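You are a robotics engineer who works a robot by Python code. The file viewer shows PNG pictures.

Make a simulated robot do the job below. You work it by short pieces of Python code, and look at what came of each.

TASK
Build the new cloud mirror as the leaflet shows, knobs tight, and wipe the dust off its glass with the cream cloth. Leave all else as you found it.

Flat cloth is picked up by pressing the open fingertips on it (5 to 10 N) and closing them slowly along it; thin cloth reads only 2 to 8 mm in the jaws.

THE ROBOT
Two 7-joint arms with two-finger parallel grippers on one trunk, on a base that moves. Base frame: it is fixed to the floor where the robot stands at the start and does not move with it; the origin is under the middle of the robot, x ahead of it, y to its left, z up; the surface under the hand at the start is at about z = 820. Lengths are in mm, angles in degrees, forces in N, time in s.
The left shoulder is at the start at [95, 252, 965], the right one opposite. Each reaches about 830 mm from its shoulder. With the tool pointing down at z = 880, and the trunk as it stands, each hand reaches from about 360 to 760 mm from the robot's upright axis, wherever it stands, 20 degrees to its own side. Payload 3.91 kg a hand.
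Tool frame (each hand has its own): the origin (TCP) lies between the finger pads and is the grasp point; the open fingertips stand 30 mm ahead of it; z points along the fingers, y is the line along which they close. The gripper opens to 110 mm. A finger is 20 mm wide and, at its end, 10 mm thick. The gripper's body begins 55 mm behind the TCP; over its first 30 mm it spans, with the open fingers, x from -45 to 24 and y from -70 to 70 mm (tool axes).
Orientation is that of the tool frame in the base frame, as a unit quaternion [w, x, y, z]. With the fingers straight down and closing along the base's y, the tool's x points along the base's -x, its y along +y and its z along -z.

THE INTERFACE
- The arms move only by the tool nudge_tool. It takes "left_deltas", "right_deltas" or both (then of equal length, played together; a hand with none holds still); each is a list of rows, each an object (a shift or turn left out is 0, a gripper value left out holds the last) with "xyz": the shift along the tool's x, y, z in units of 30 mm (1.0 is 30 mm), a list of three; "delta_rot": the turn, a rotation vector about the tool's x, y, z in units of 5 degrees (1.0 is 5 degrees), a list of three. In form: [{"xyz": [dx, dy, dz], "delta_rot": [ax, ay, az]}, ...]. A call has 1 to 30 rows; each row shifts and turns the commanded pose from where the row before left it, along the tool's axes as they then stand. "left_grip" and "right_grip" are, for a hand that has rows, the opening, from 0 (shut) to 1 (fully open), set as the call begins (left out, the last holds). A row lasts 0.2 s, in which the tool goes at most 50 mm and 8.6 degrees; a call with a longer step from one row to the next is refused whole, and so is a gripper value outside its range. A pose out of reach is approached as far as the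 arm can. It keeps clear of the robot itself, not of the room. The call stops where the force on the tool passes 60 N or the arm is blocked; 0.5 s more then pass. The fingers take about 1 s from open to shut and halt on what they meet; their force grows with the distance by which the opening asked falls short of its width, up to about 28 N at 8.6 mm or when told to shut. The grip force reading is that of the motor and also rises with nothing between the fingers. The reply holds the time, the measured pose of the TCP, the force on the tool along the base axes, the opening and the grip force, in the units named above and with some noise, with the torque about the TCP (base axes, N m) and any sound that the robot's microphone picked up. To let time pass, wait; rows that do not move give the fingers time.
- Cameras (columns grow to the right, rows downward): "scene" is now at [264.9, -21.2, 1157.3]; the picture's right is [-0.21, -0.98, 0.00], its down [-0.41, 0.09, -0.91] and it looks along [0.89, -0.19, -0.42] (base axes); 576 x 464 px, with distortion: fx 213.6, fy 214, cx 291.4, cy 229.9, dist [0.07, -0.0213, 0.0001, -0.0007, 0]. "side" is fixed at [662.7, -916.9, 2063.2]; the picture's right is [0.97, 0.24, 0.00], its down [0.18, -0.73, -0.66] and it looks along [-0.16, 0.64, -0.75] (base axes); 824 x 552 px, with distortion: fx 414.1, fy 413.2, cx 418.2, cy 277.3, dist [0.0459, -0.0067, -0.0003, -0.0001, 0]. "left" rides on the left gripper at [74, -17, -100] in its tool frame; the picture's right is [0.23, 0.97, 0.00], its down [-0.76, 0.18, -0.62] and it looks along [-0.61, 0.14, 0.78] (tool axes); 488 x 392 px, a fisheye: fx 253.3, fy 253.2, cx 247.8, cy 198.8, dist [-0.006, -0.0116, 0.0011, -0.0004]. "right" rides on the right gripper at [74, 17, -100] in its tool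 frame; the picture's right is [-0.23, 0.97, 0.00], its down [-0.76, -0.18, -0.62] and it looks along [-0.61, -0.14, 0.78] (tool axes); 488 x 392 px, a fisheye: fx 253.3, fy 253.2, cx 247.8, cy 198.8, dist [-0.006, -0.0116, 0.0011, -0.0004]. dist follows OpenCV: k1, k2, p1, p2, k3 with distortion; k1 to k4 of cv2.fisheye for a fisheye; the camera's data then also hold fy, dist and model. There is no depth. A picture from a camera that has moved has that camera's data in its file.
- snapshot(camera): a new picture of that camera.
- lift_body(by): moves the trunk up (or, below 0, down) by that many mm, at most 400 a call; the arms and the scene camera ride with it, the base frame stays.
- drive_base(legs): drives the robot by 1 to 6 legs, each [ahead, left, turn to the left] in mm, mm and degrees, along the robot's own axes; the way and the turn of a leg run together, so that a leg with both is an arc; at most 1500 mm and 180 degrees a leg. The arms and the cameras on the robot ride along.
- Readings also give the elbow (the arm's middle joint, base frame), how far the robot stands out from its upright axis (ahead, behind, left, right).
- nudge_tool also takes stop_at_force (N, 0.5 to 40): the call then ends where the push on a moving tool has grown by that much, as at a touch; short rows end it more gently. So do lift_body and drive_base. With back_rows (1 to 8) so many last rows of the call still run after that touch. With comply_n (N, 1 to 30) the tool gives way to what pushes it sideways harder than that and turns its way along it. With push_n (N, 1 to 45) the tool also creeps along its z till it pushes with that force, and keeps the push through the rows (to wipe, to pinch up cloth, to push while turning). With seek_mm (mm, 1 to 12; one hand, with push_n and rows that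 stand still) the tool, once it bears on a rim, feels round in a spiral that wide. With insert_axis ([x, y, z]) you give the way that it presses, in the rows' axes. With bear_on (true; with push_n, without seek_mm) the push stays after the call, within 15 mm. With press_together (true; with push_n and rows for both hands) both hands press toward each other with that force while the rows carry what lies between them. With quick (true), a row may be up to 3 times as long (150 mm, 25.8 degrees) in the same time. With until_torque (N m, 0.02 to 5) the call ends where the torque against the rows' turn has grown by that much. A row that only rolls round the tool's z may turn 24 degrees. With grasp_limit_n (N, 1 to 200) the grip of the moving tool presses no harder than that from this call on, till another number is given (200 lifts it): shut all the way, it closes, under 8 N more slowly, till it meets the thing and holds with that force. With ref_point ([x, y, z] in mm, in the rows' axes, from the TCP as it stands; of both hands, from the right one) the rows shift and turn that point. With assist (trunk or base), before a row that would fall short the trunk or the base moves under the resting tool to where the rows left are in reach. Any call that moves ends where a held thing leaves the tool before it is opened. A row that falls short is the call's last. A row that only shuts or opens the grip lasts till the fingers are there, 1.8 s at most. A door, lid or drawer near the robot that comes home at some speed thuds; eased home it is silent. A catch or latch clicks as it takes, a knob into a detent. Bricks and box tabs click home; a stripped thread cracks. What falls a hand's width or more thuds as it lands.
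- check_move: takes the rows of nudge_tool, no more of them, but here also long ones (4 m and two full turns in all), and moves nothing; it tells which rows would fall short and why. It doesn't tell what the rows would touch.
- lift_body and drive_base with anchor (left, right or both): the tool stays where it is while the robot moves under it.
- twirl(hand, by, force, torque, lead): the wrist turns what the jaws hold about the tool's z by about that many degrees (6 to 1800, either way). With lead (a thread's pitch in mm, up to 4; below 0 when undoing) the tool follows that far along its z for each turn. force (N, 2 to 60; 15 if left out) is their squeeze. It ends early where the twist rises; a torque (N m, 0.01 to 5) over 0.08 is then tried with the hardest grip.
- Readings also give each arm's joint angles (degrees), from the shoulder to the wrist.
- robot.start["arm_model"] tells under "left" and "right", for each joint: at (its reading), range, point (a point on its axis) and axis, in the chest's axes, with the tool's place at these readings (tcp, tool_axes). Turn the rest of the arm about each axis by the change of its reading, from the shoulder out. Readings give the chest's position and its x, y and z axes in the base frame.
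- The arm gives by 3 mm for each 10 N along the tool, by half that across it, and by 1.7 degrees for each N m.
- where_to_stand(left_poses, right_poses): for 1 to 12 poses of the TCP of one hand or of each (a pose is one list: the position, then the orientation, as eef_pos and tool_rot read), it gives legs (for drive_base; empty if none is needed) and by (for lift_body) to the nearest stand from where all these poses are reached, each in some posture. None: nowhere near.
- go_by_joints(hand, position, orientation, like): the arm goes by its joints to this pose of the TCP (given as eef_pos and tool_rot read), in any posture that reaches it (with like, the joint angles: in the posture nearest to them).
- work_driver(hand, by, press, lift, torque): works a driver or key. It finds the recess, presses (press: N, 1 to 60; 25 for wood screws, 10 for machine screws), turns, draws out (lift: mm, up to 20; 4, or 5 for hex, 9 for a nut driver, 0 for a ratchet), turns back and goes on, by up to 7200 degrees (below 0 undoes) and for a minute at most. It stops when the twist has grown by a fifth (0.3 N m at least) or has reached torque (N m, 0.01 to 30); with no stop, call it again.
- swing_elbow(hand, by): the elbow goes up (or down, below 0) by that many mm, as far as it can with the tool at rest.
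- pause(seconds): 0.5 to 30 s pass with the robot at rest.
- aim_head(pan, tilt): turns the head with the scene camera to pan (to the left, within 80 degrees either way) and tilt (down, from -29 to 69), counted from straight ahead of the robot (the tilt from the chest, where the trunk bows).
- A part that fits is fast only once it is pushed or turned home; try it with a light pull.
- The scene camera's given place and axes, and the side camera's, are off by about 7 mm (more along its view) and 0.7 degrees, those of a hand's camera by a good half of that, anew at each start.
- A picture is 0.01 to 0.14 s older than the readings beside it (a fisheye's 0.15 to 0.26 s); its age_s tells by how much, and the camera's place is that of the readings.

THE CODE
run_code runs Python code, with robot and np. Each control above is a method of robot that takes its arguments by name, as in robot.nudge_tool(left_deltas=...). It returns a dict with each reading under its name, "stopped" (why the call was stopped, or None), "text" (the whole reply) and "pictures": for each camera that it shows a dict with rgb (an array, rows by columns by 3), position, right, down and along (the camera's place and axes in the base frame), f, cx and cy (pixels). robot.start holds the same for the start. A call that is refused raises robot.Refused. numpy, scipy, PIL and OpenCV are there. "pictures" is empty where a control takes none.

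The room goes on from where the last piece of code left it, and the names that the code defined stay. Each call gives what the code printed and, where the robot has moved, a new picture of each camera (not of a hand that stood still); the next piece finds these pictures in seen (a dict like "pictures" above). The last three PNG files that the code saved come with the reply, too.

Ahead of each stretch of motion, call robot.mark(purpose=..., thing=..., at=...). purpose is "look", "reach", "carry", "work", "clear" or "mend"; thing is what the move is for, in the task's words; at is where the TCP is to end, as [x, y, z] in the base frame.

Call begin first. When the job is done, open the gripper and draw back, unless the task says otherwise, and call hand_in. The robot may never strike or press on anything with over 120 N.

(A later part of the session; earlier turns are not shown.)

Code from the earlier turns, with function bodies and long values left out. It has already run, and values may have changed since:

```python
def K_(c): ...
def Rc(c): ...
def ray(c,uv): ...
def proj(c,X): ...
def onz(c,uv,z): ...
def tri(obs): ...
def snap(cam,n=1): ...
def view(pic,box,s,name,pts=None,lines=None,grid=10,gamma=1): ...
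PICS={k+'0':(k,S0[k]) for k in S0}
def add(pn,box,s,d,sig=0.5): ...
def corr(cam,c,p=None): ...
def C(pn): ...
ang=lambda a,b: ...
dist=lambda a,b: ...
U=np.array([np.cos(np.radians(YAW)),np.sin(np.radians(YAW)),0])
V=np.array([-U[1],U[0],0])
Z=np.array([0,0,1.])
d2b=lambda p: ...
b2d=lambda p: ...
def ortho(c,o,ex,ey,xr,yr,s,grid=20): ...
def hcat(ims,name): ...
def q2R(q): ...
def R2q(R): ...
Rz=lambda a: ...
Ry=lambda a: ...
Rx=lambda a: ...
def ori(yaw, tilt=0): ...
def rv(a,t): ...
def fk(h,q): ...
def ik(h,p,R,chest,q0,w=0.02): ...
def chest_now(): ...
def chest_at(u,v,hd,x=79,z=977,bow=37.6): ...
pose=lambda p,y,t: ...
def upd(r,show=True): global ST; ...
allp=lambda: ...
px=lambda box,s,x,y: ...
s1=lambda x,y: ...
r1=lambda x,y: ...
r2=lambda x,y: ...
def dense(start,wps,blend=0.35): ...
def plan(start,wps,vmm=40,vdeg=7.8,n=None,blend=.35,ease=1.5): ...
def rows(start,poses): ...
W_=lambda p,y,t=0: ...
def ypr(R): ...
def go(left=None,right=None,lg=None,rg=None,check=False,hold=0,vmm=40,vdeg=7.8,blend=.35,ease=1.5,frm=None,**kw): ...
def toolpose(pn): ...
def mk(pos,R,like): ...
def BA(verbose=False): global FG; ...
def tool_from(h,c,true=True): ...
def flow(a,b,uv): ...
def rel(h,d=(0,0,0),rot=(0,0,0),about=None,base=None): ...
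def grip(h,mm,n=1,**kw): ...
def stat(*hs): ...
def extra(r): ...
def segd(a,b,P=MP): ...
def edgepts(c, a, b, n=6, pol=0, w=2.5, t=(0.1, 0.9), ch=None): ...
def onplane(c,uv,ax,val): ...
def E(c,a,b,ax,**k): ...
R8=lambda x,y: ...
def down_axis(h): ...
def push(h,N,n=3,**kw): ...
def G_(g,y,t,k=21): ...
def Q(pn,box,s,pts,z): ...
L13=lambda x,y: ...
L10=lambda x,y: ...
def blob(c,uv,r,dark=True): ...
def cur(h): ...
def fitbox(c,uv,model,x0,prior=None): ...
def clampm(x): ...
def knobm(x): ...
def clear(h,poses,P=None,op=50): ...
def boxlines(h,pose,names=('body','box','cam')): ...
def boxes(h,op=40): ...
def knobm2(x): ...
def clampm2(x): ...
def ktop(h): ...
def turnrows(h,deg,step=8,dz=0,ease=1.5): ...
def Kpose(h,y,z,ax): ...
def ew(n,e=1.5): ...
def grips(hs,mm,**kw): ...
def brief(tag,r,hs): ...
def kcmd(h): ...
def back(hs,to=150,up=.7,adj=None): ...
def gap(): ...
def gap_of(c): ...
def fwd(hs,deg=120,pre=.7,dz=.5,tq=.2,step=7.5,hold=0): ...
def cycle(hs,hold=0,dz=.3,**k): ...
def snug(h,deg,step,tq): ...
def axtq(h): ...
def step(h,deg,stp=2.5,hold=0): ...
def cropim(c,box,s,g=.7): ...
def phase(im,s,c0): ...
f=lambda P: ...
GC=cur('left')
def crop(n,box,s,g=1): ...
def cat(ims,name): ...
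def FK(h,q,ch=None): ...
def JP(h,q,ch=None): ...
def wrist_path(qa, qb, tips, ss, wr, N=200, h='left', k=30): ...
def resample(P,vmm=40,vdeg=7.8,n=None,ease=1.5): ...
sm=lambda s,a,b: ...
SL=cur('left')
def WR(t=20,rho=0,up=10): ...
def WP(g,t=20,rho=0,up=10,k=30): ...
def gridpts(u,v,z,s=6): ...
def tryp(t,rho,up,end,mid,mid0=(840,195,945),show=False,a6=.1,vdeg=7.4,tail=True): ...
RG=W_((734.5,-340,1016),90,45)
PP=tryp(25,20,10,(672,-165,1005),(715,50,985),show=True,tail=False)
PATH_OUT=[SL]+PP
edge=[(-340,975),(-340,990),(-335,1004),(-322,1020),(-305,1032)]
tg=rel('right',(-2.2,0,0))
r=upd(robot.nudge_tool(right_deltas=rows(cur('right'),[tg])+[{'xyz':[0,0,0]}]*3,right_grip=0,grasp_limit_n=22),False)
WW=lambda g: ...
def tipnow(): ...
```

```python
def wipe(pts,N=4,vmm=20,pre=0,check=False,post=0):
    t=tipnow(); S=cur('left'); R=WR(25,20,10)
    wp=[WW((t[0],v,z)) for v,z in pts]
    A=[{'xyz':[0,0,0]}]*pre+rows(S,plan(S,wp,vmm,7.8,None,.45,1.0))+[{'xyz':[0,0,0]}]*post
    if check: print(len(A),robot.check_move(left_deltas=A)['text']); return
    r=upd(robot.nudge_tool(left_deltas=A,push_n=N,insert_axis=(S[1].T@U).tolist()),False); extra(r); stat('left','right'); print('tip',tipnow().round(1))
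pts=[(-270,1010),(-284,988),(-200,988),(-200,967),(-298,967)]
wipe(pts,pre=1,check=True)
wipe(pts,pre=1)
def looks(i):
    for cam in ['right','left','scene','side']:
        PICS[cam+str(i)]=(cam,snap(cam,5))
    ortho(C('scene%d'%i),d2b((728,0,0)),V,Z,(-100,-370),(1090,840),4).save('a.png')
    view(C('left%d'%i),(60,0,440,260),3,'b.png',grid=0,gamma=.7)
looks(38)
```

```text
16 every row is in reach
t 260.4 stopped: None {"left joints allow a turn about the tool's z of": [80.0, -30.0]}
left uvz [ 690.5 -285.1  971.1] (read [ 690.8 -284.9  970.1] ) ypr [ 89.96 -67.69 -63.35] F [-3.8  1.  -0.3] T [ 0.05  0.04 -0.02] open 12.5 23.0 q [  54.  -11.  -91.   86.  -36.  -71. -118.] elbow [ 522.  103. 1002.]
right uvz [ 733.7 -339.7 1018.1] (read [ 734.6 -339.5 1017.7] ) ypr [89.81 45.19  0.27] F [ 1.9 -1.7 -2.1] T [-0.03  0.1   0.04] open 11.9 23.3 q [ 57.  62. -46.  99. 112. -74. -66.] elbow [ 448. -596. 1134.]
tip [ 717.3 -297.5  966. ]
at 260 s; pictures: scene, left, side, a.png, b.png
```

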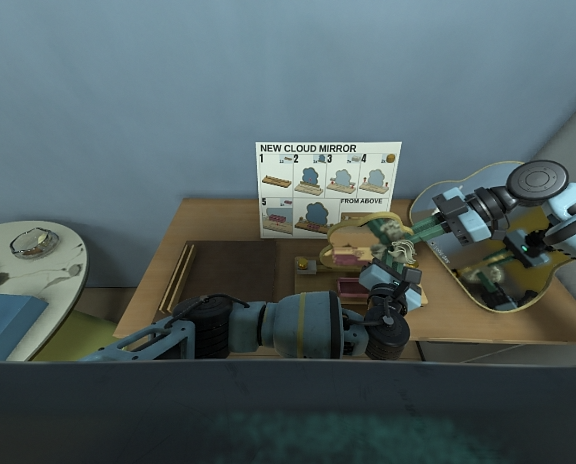

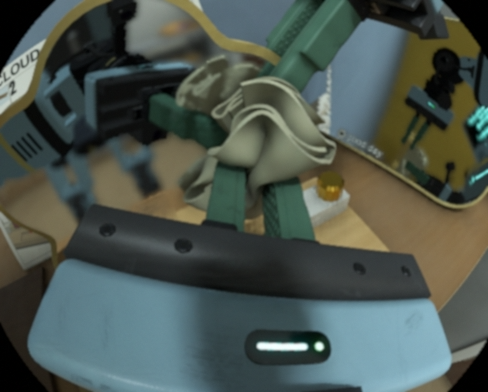

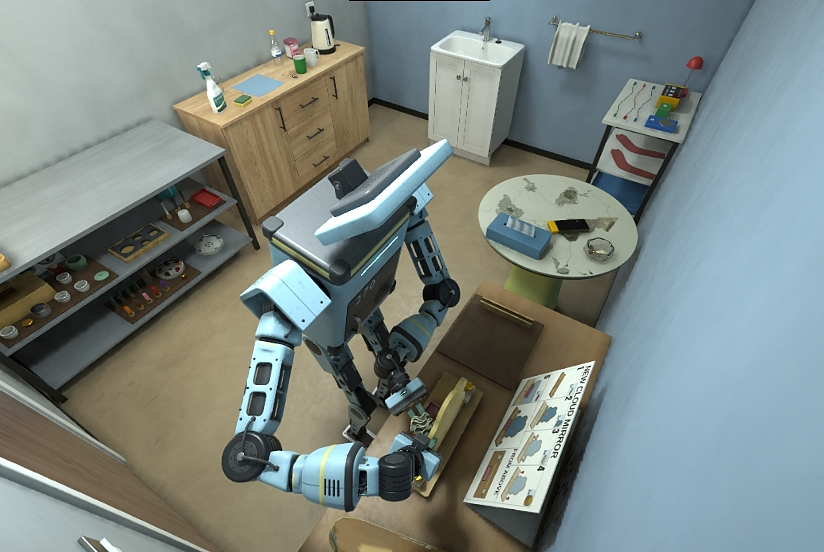

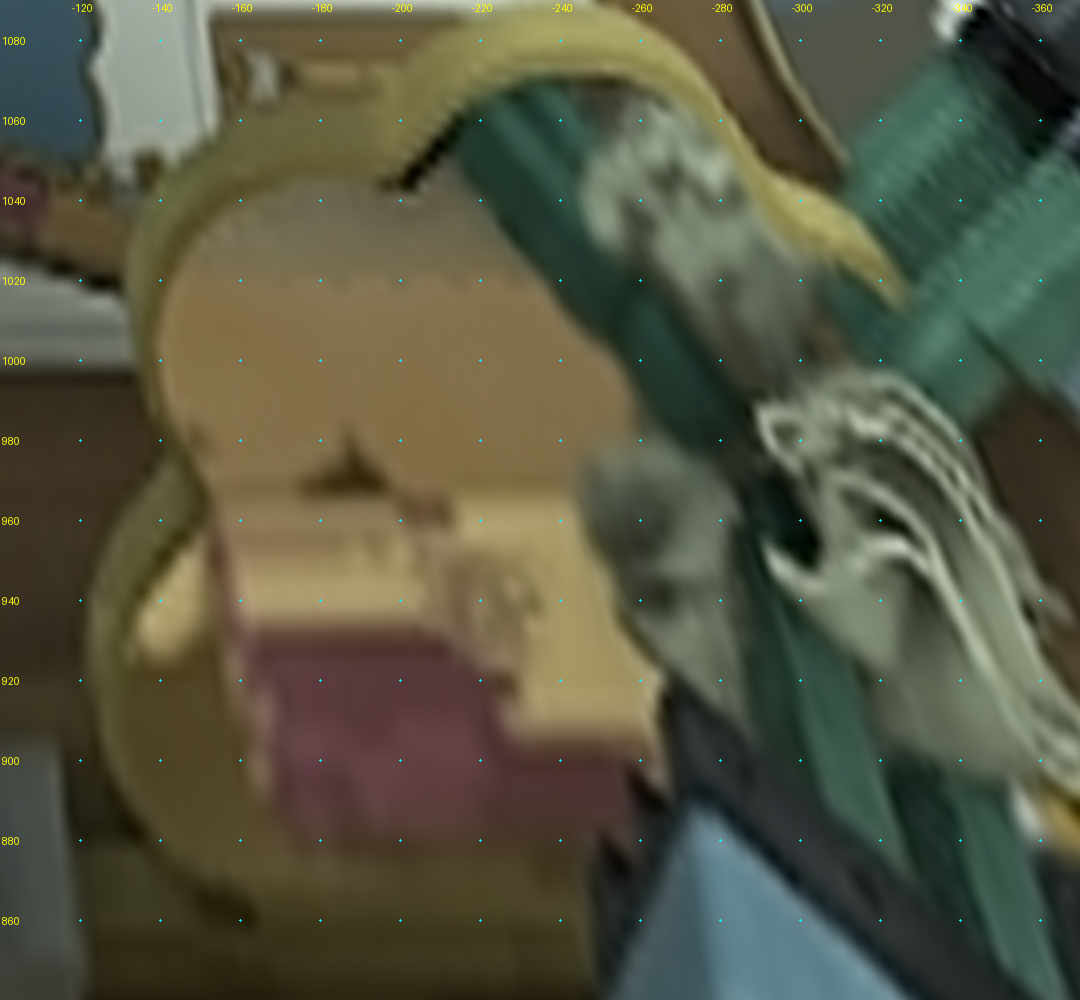

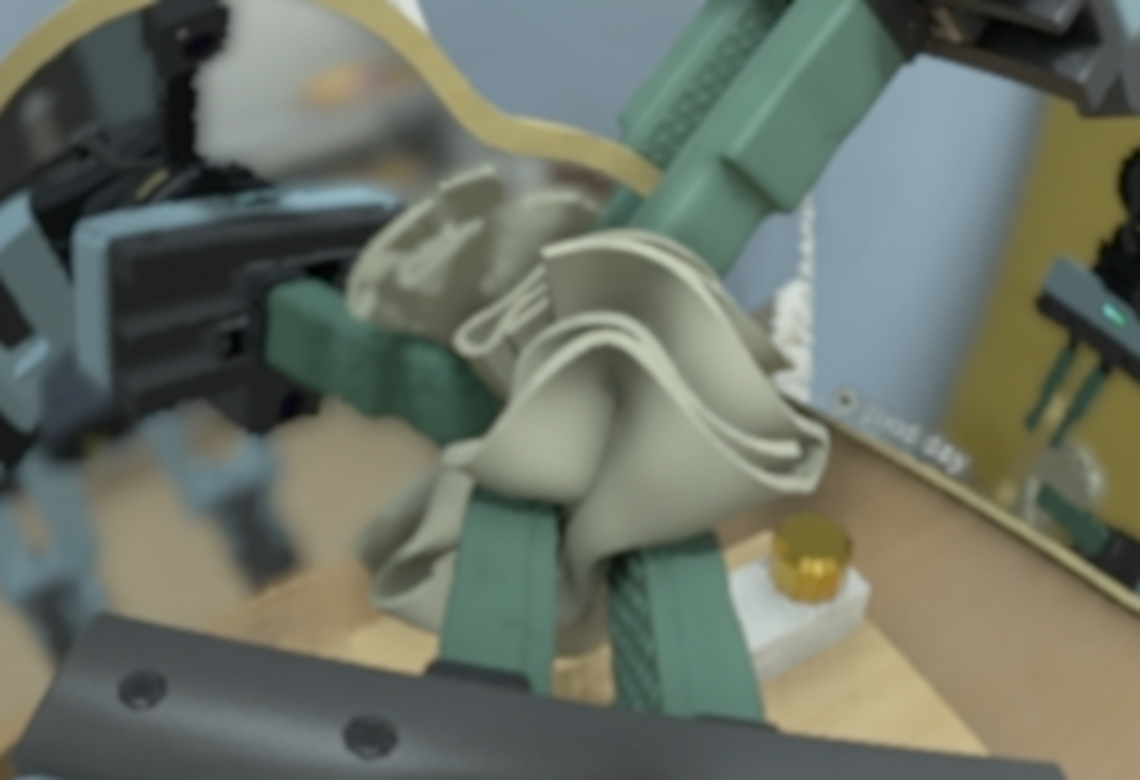

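```python
pts=[(-298,948),(-195,948),(-195,928),(-285,928)]
wipe(pts,check=True)
```

```text
12 every row is in reach
at 260 s; pictures: scene, side
```

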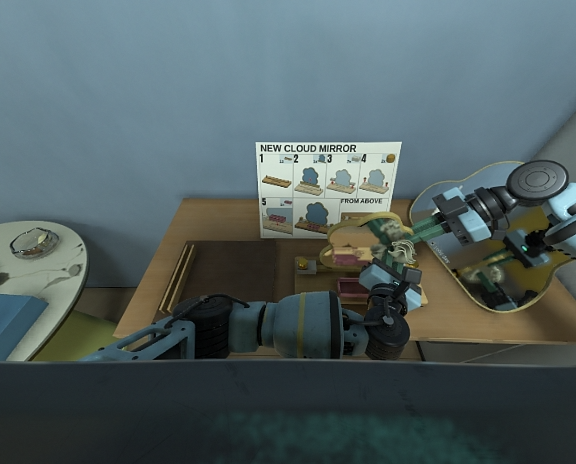

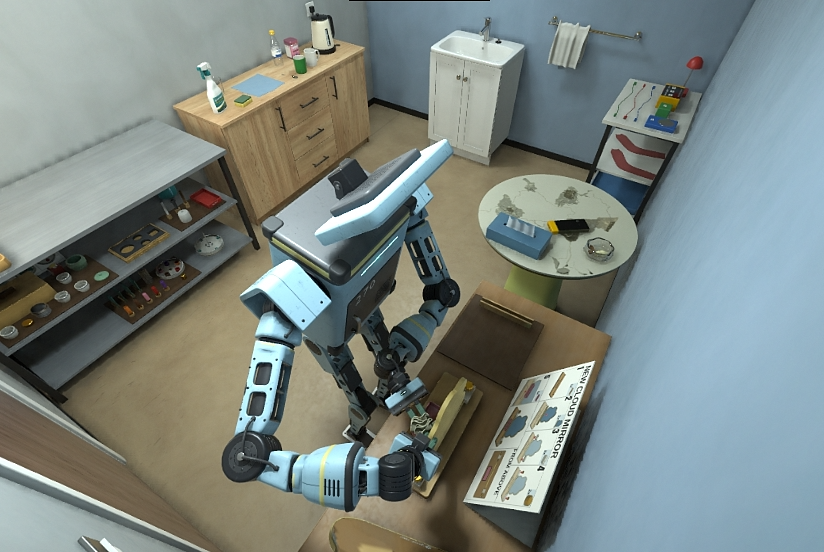

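```python
robot.mark(purpose='work',thing='dust on the glass of the new cloud mirror',at=WW((717,-285,928))[0].round().tolist())
wipe(pts); looks(39)
```

```text
t 263.3 stopped: None {"left joints allow a turn about the tool's z of": [80.0, -50.0]}
left uvz [ 690.2 -272.   933.7] (read [ 690.2 -271.9  934. ] ) ypr [ 90.95 -67.58 -62.32] F [-3.2  0.6  0.9] T [ 0.1   0.02 -0.03] open 12.5 21.7 q [  51.   -8.  -92.   83.  -40.  -68. -114.] elbow [513. 114. 988.]
right uvz [ 733.5 -339.7 1018. ] (read [ 734.4 -339.5 1017.7] ) ypr [89.92 45.18  0.14] F [ 1.8 -0.9 -0.1] T [0.03 0.06 0.01] open 11.9 22.8 q [ 57.  62. -46.  99. 112. -74. -66.] elbow [ 452. -599. 1134.]
tip [ 717.  -284.5  928.4]
at 263 s; pictures: scene, left, side, a.png, b.png
```

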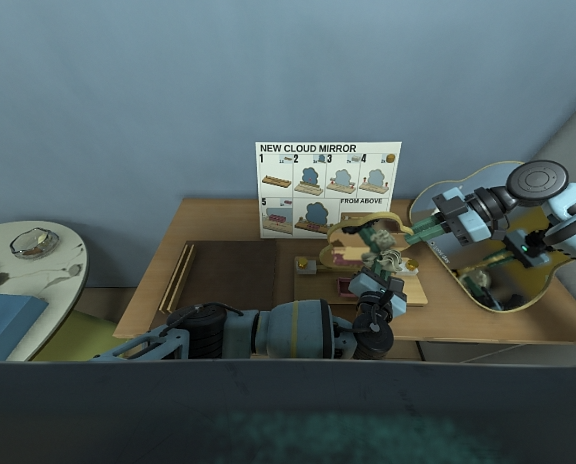

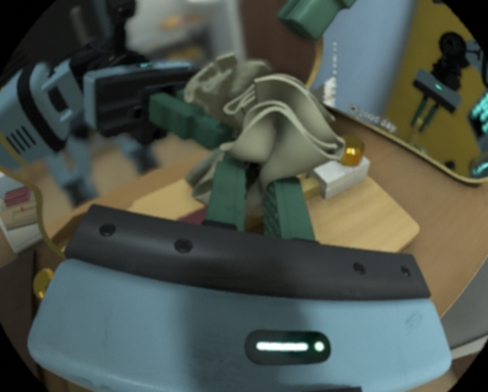

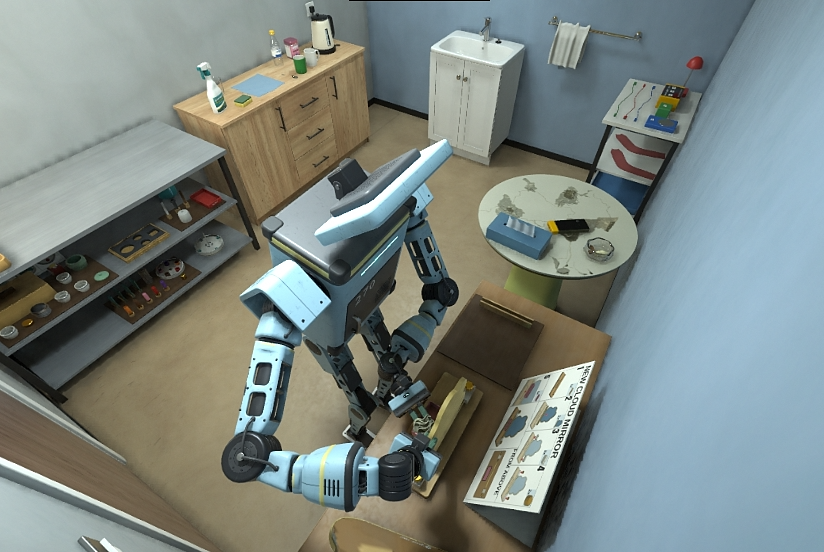

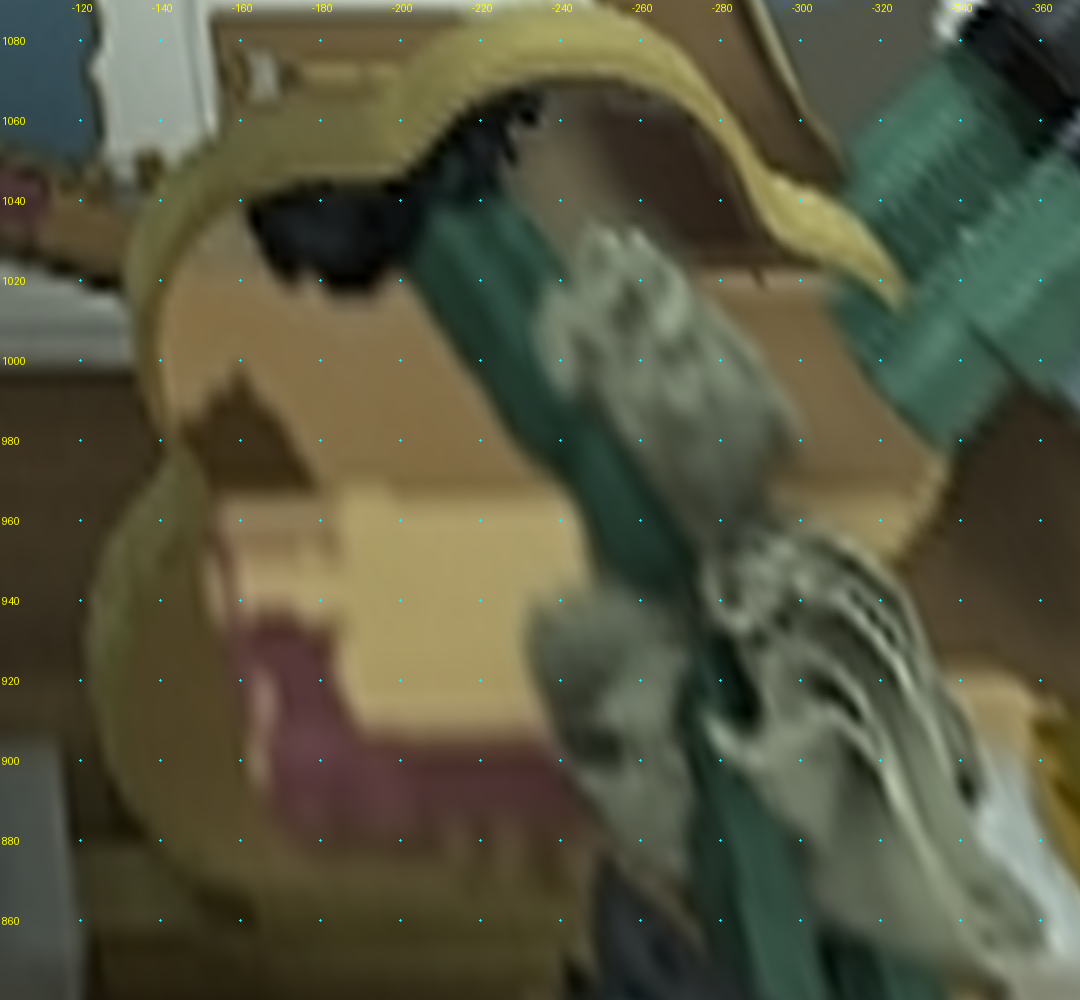

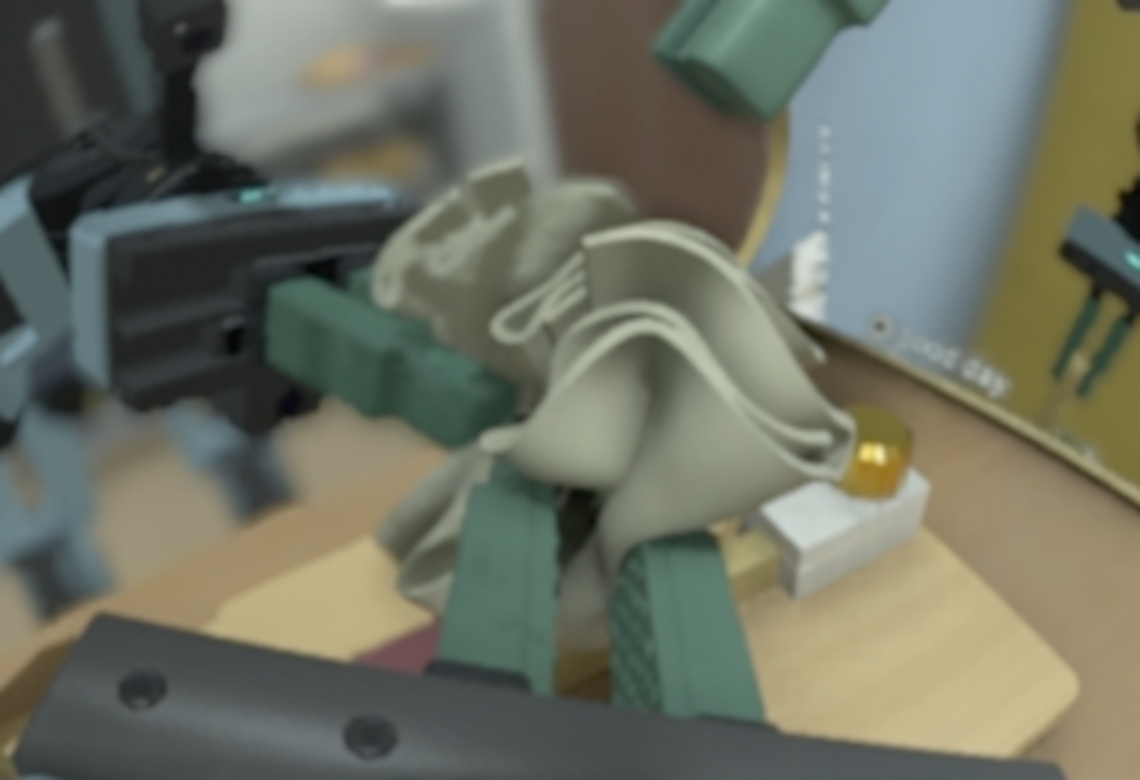

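```python
wp=[WW((684,-272,942)),WW((674,-190,990)),PP[22]]
go(left=wp,check=True,vmm=32)
robot.mark(purpose='carry',thing='cream cloth',at=GC[0].round().tolist())
r=robot.check_move(left_deltas=rows(cur('left'),plan(cur('left'),wp,32)))
if 'every row' in r['text']:
    go(left=wp,vmm=32,hold=2); stat('right')
    for cam in ['right','left','scene','side']:
        PICS[cam+'40']=(cam,snap(cam,16))
    ortho(C('scene40'),d2b((728,0,0)),V,Z,(-100,-370),(1090,840),4).save('a.png')
    view(C('left40'),(180,0,440,220),4.5,'b.png',grid=0,gamma=.7)
```

```text
8 rows: every row is in reach
8 rows t 265.4 stopped: None {'left_mean force': [-0.33, 0.25, -0.16], 'right_mean force': [-0.09, -0.28, 0.19], "left joints allow a turn about the tool's z of": [110.0, -160.0]}
left uvz [ 649.8  -97.7 1007.1] (read [ 649.   -97.5 1006.3] ) ypr [ 80.36 -64.06 -71.83] F [ 0.2  1.1 -0.2] T [ 0.02 -0.04  0.  ] open 12.5 22.6 q [  54.   22.  -93.  127.  -38.  -78. -126.] elbow [ 526.  290. 1004.]
right uvz [ 733.4 -339.6 1018.1] (read [ 734.3 -339.4 1017.7] ) ypr [89.98 45.21  0.17] F [-1.8  0.4  0.4] T [0.08 0.04 0.09] open 11.9 23.2 q [ 57.  63. -46.  99. 112. -74. -66.] elbow [ 452. -599. 1134.]
at 265 s; pictures: scene, left, side, a.png, b.png
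```

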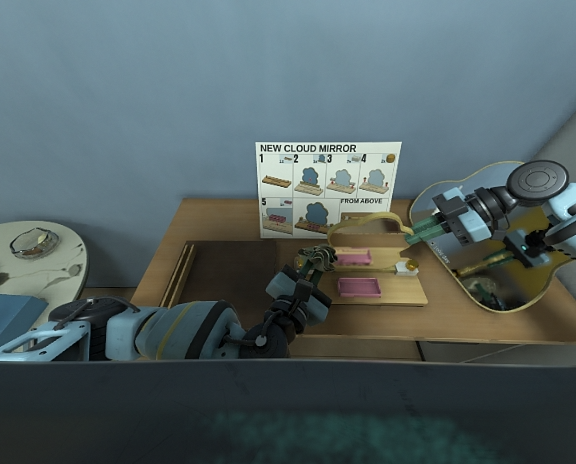

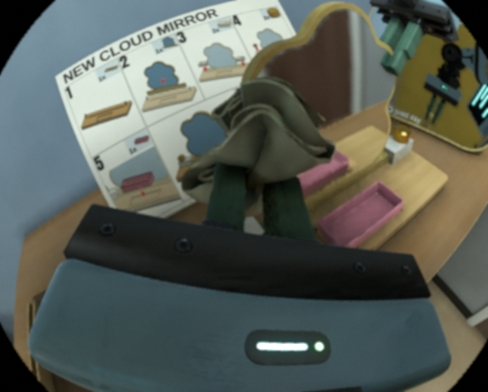

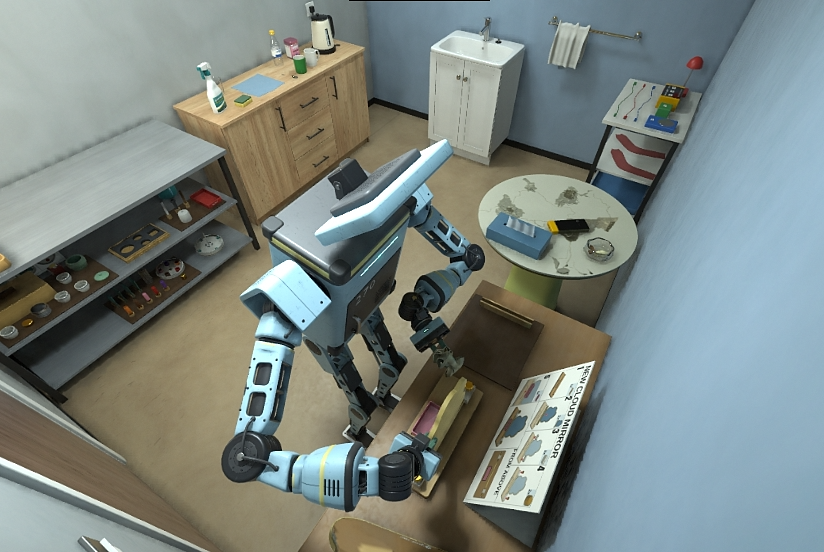

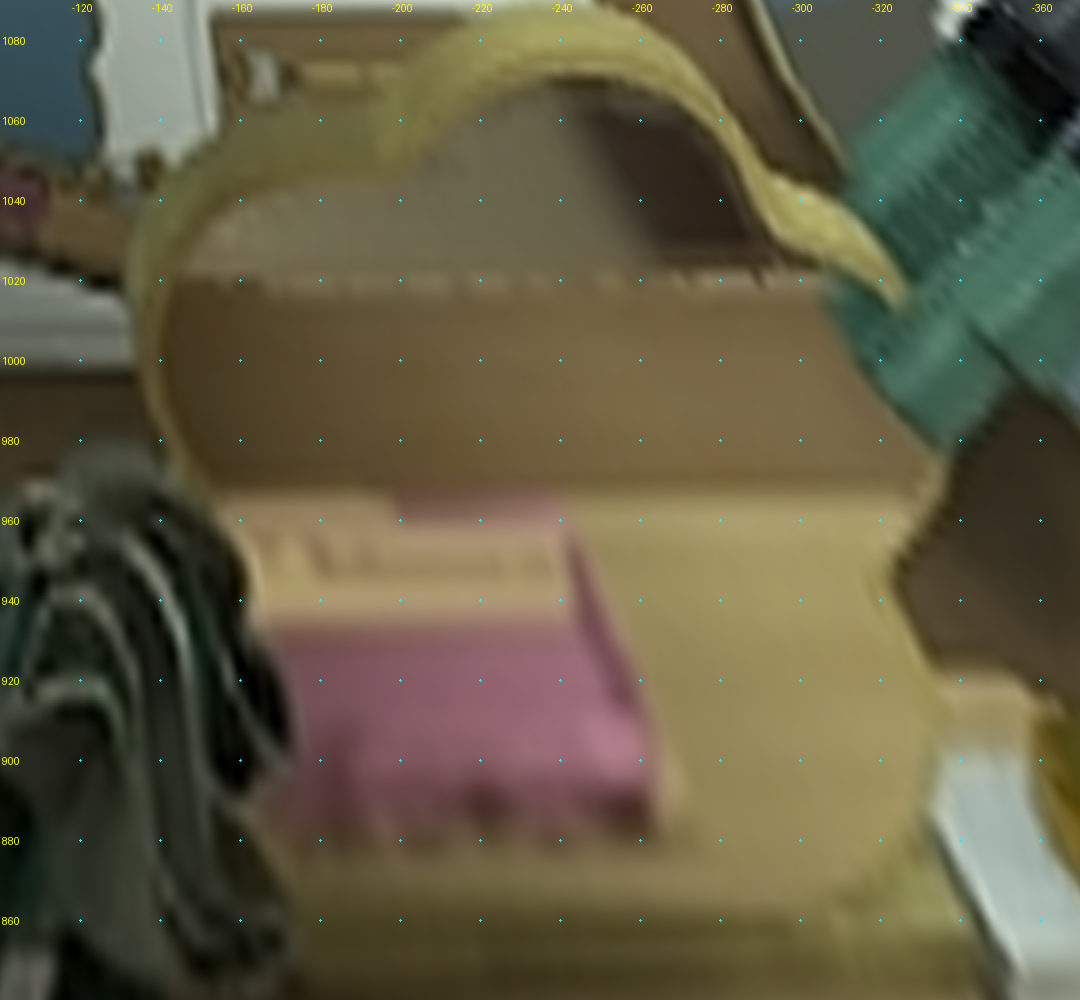

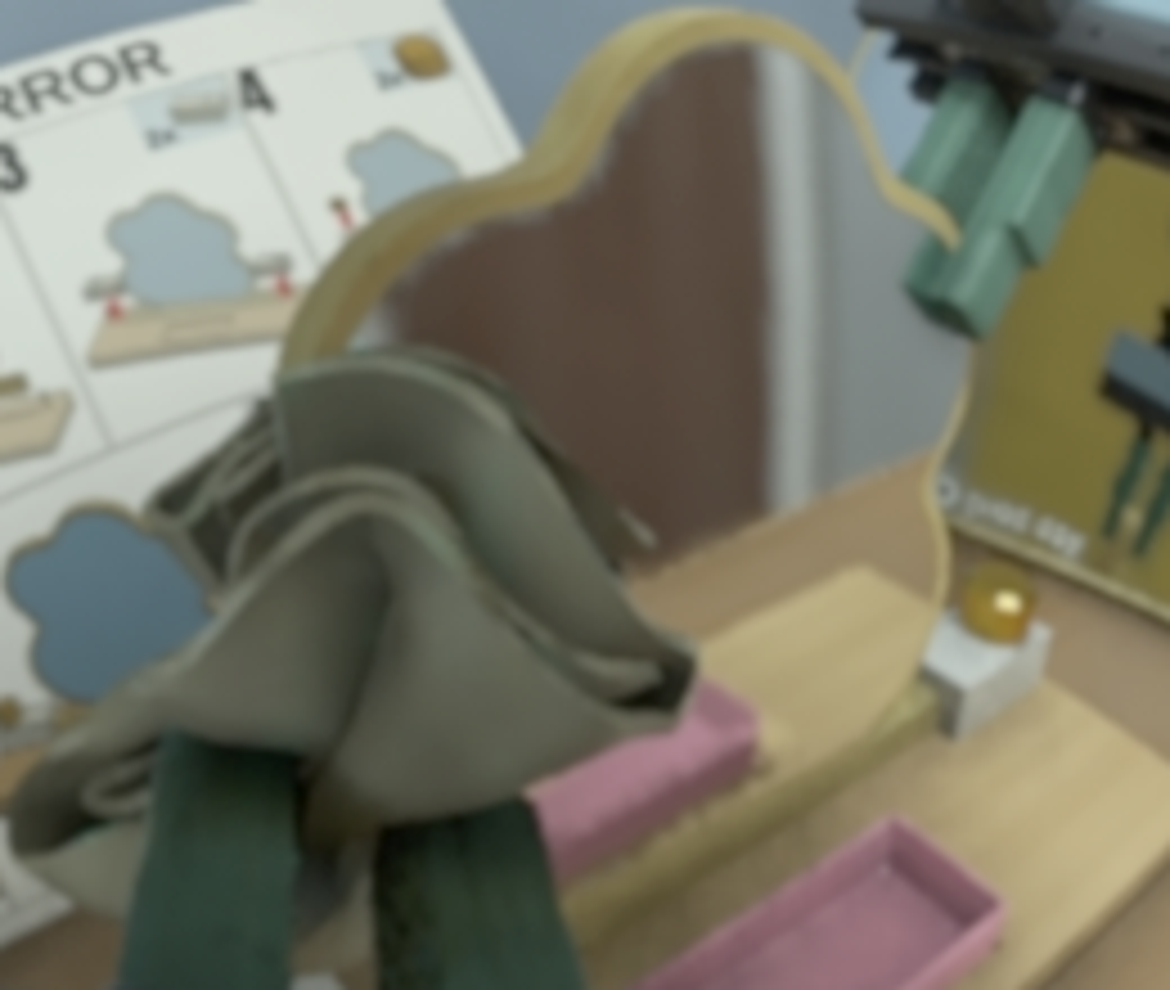

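```python
from scipy.ndimage import gaussian_filter, median_filter
def enh(n,gain=10,sig=5):
    c=dict(C(n)); a=c['rgb'].astype(float); b=np.dstack([median_filter(a[...,i],size=2*sig+1) for i in range(3)])
    c['rgb']=(128+gain*(a-b)).clip(0,255).astype(np.uint8); return c
PICS['left41']=('left',snap('left',40)); PICS['scene41']=('scene',snap('scene',40))
O=lambda c:ortho(c,d2b((728,0,0)),V,Z,(-130,-350),(1080,860),4)
cat([O(enh('left41',14,7)),O(enh('scene41',10,4))],'a.png')
c=dict(C('left41')); c['rgb']=((c['rgb'].astype(float)-np.array([35,25,18]))*7).clip(0,255).astype(np.uint8)
cat([O(c),O(C('left36'))],'b.png')
```

```text
at 265 s; pictures: a.png, b.png
```

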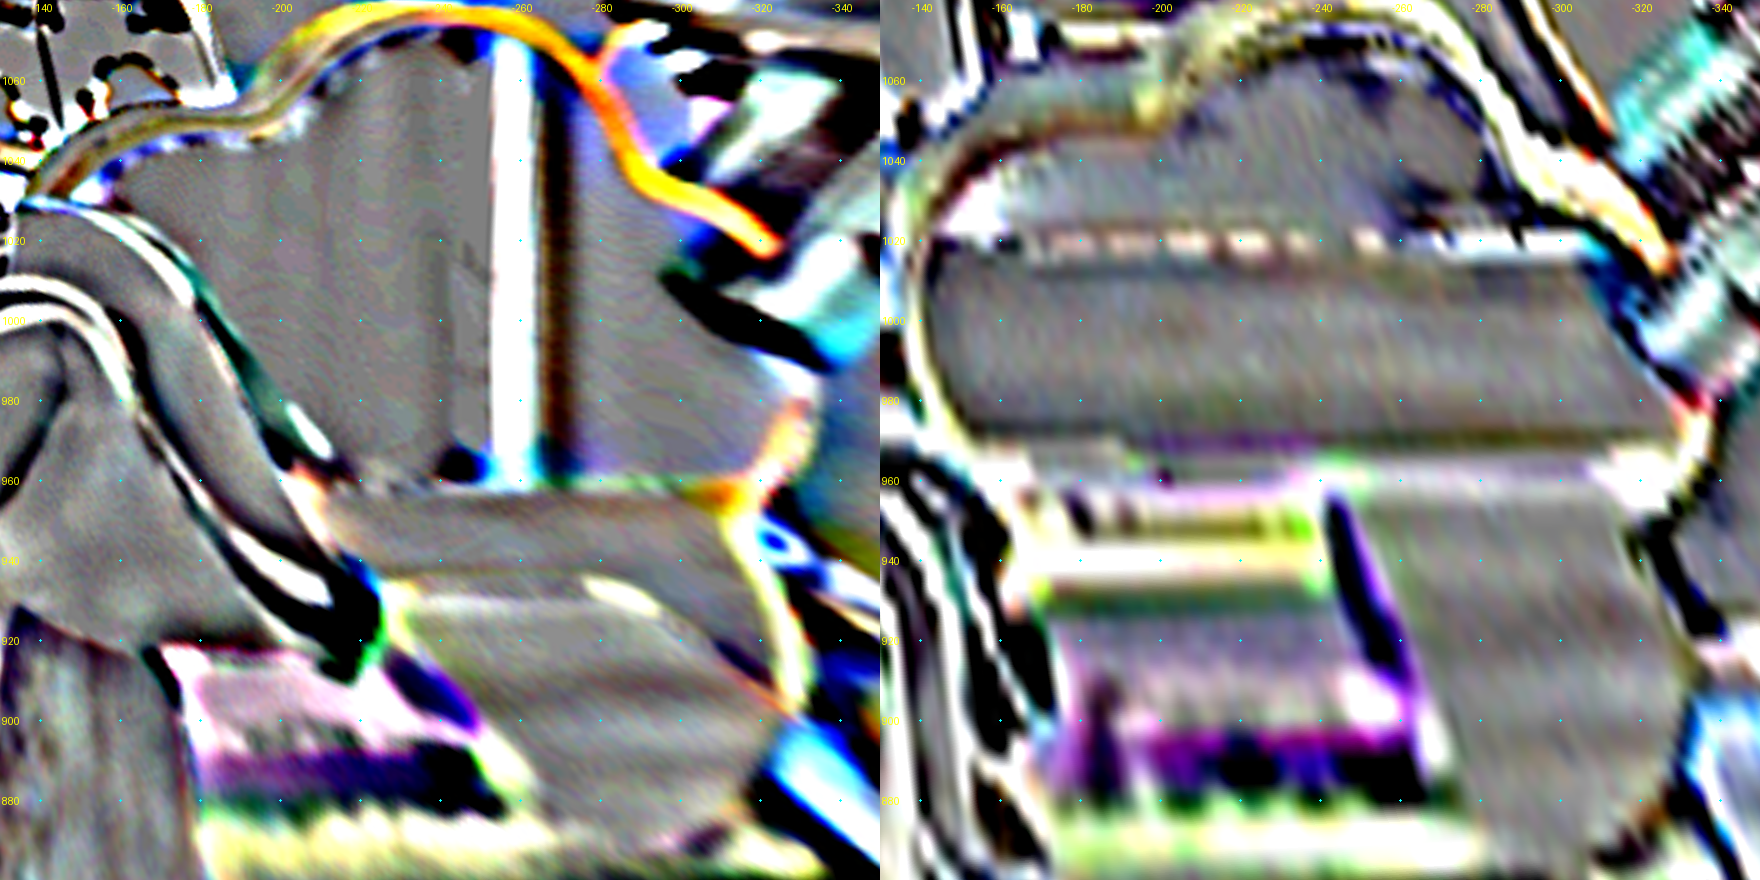

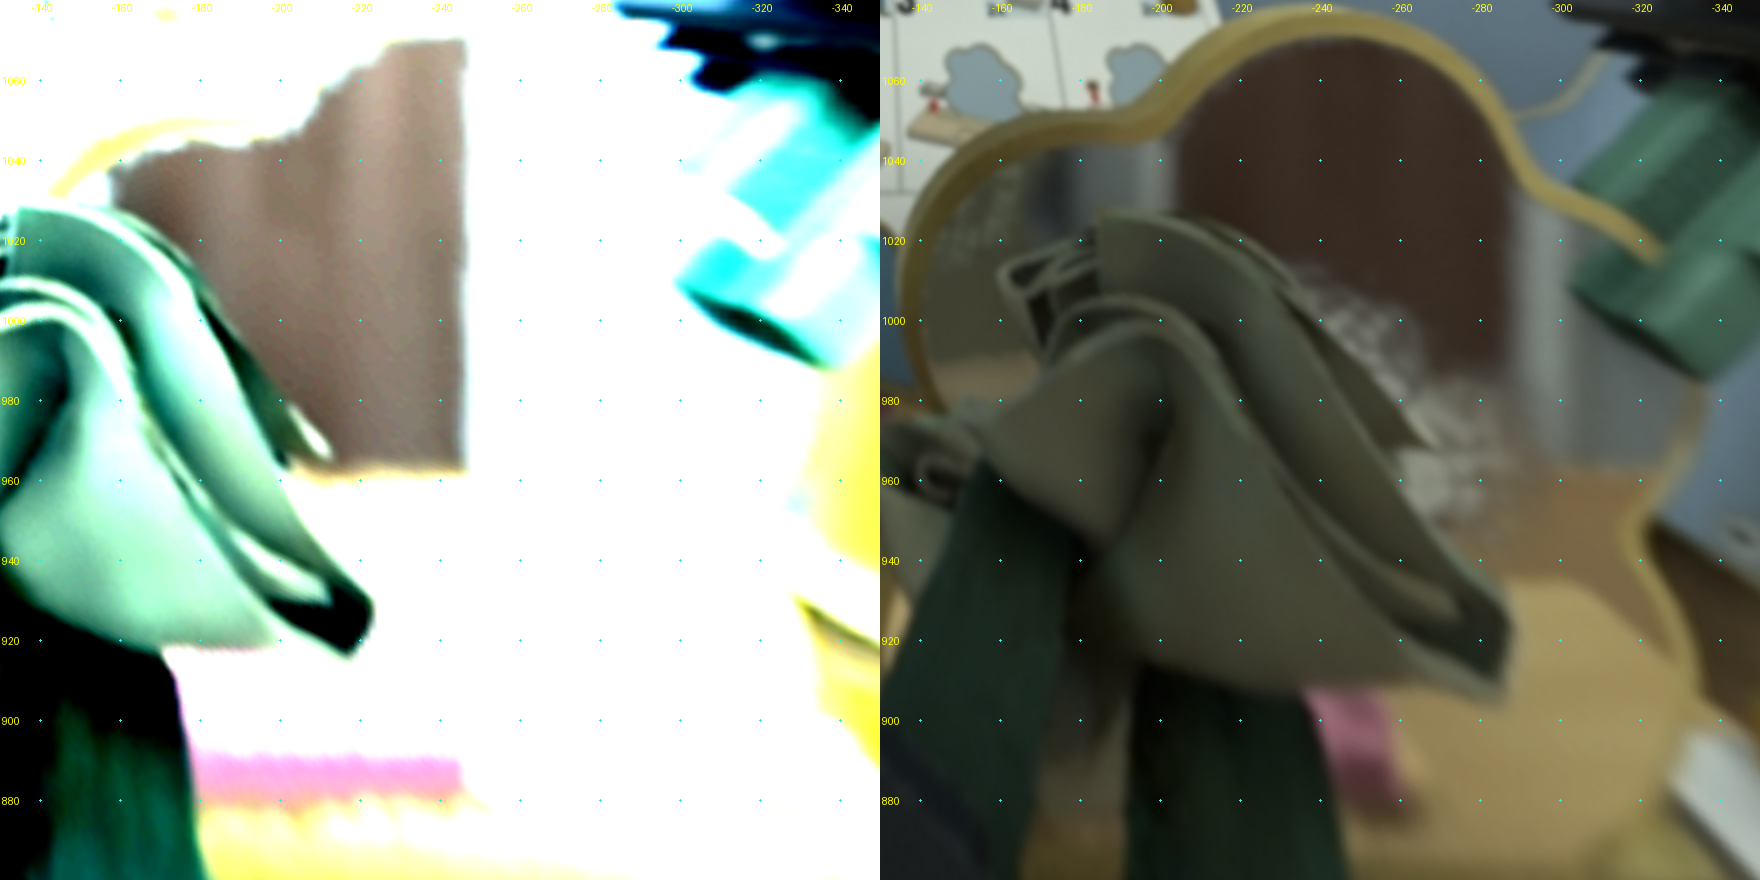

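```python
S=cur('right'); wp=[rel('right',(0,-38,38)),rel('right',(-80,-55,55))]
A=[{'xyz':[0,0,0]}]*2+rows(S,plan(S,wp,28))
c=robot.check_move(right_deltas=A)['text']; print(c)
# the way back for the cloth, tested only
BACK=PATH_OUT[22:1:-1]+[rel('left',(0,0,22),base=SL)]
print(len(BACK),[round(float(np.linalg.norm(np.array(x['xyz']))*30)) for x in rows(cur('left'),BACK)])
print(robot.check_move(left_deltas=rows(cur('left'),BACK+[SL]))['text'])
if 'every row' in c:
    robot.mark(purpose='clear',thing='new cloud mirror',at=wp[-1][0].round().tolist())
    r=upd(robot.nudge_tool(right_deltas=A,right_grip=60/110),False); extra(r); stat('right','left')
```

```text
every row is in reach
22 [35, 33, 26, 26, 21, 20, 18, 19, 20, 21, 21, 22, 24, 20, 22, 20, 21, 25, 26, 30, 37, 33]
every row is in reach
t 267.9 stopped: None {"right joints allow a turn about the tool's z of": [240.0, -100.0]}
right uvz [ 654.2 -394.9 1072.3] (read [ 654.7 -395.8 1072.7] ) ypr [89.96 45.17  0.12] F [-0.1  0.2  0.5] T [-0.   -0.02  0.01] open 60.3 0.0 q [ 49.  84. -40. 112. 127. -71. -71.] elbow [ 367. -640. 1213.]
left uvz [ 650.1  -97.7 1006.9] (read [ 649.3  -97.5 1006.2] ) ypr [ 80.39 -64.07 -71.81] F [-0.1  0.2 -0.3] T [ 0.04 -0.03  0.02] open 12.5 22.6 q [  54.   22.  -93.  127.  -38.  -78. -126.] elbow [ 528.  289. 1003.]
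at 268 s; pictures: scene, right, side
```

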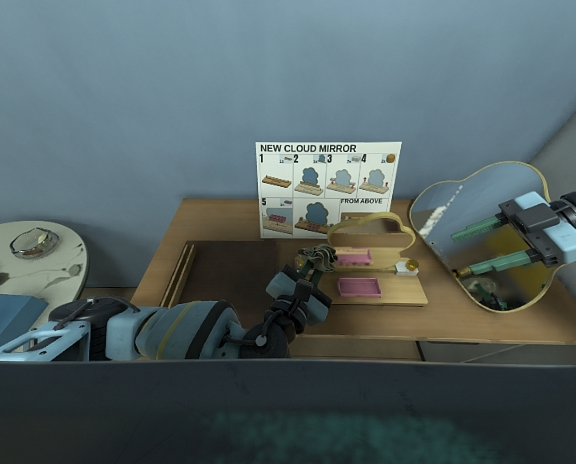

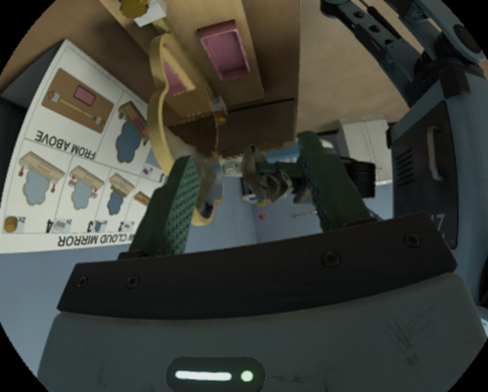

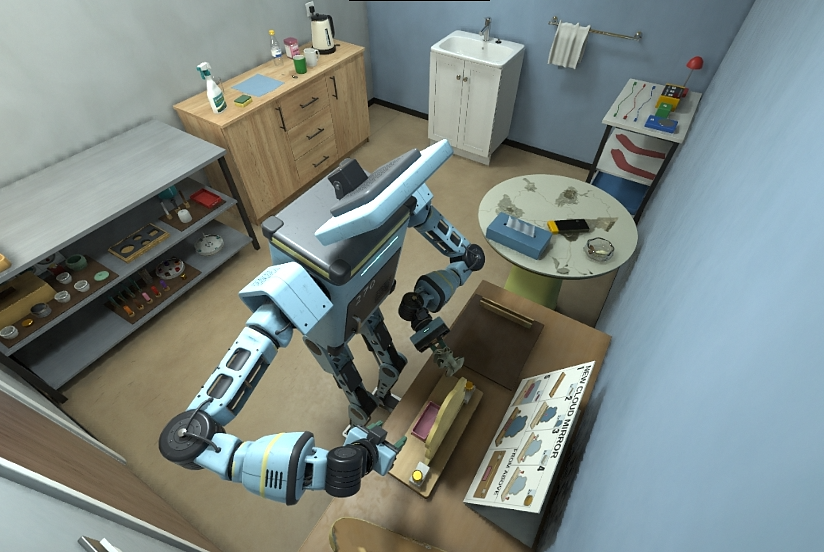

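```python
robot.mark(purpose='carry',thing='cream cloth',at=SL[0].round().tolist())
S=cur('left'); PB=plan(S,BACK,vmm=36,vdeg=7.4)
c=robot.check_move(left_deltas=rows(S,PB+[SL]))['text']; print(len(PB),c)
if 'every row' in c:
    r=upd(robot.nudge_tool(left_deltas=rows(S,PB)),False); extra(r); stat('left')
    if not r['stopped'] and np.linalg.norm(cur('left')[0]-PB[-1][0])<8:
        go(left=[rel('left',(0,0,1),base=SL)],vmm=5,ease=0,stop_at_force=3,hold=2)
for cam in ['left','scene','side']:
    PICS[cam+'42']=(cam,snap(cam,4))
view(C('left42'),(120,40,400,260),3.5,'b.png',grid=0,gamma=.7)
cat([crop(n,(540,325,605,380),9,.8) for n in ['side0','side33','side42']],'a.png')
```

```text
23 every row is in reach
t 272.9 stopped: None {"left joints allow a turn about the tool's z of": [40.0, -330.0]}
left uvz [954.  244.3 877.9] (read [954.4 244.6 877.6] ) ypr [ 7.05 28.38 -0.3 ] F [-1.  -0.6 -0.3] T [-0.06 -0.04 -0.03] open 10.8 18.1 q [  90.   31. -108.   58. -109.   43. -131.] elbow [ 602.  340. 1176.]
5 rows t 274.8 stopped: stopped in row 6 (left hand): the force on the tool changed by as much as was asked; the commanded pose now lies on the row's line, as far along as the tool got {"left joints allow a turn about the tool's z of": [40.0, -330.0], 'stopped in row 6 (left hand)': "the force on the tool changed by as much as was asked; the commanded pose now lies on the row's line, as far along as the tool got"}
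left uvz [952.  244.  860.1] (read [951.3 244.8 859.9] ) ypr [ 6.89 28.4  -0.32] F [-1.2 -0.2  2.4] T [-0.05 -0.01 -0.03] open 10.9 18.3 q [  88.   30. -108.   56. -110.   42. -131.] elbow [ 606.  336. 1164.]
at 275 s; pictures: scene, left, side, b.png, a.png
```

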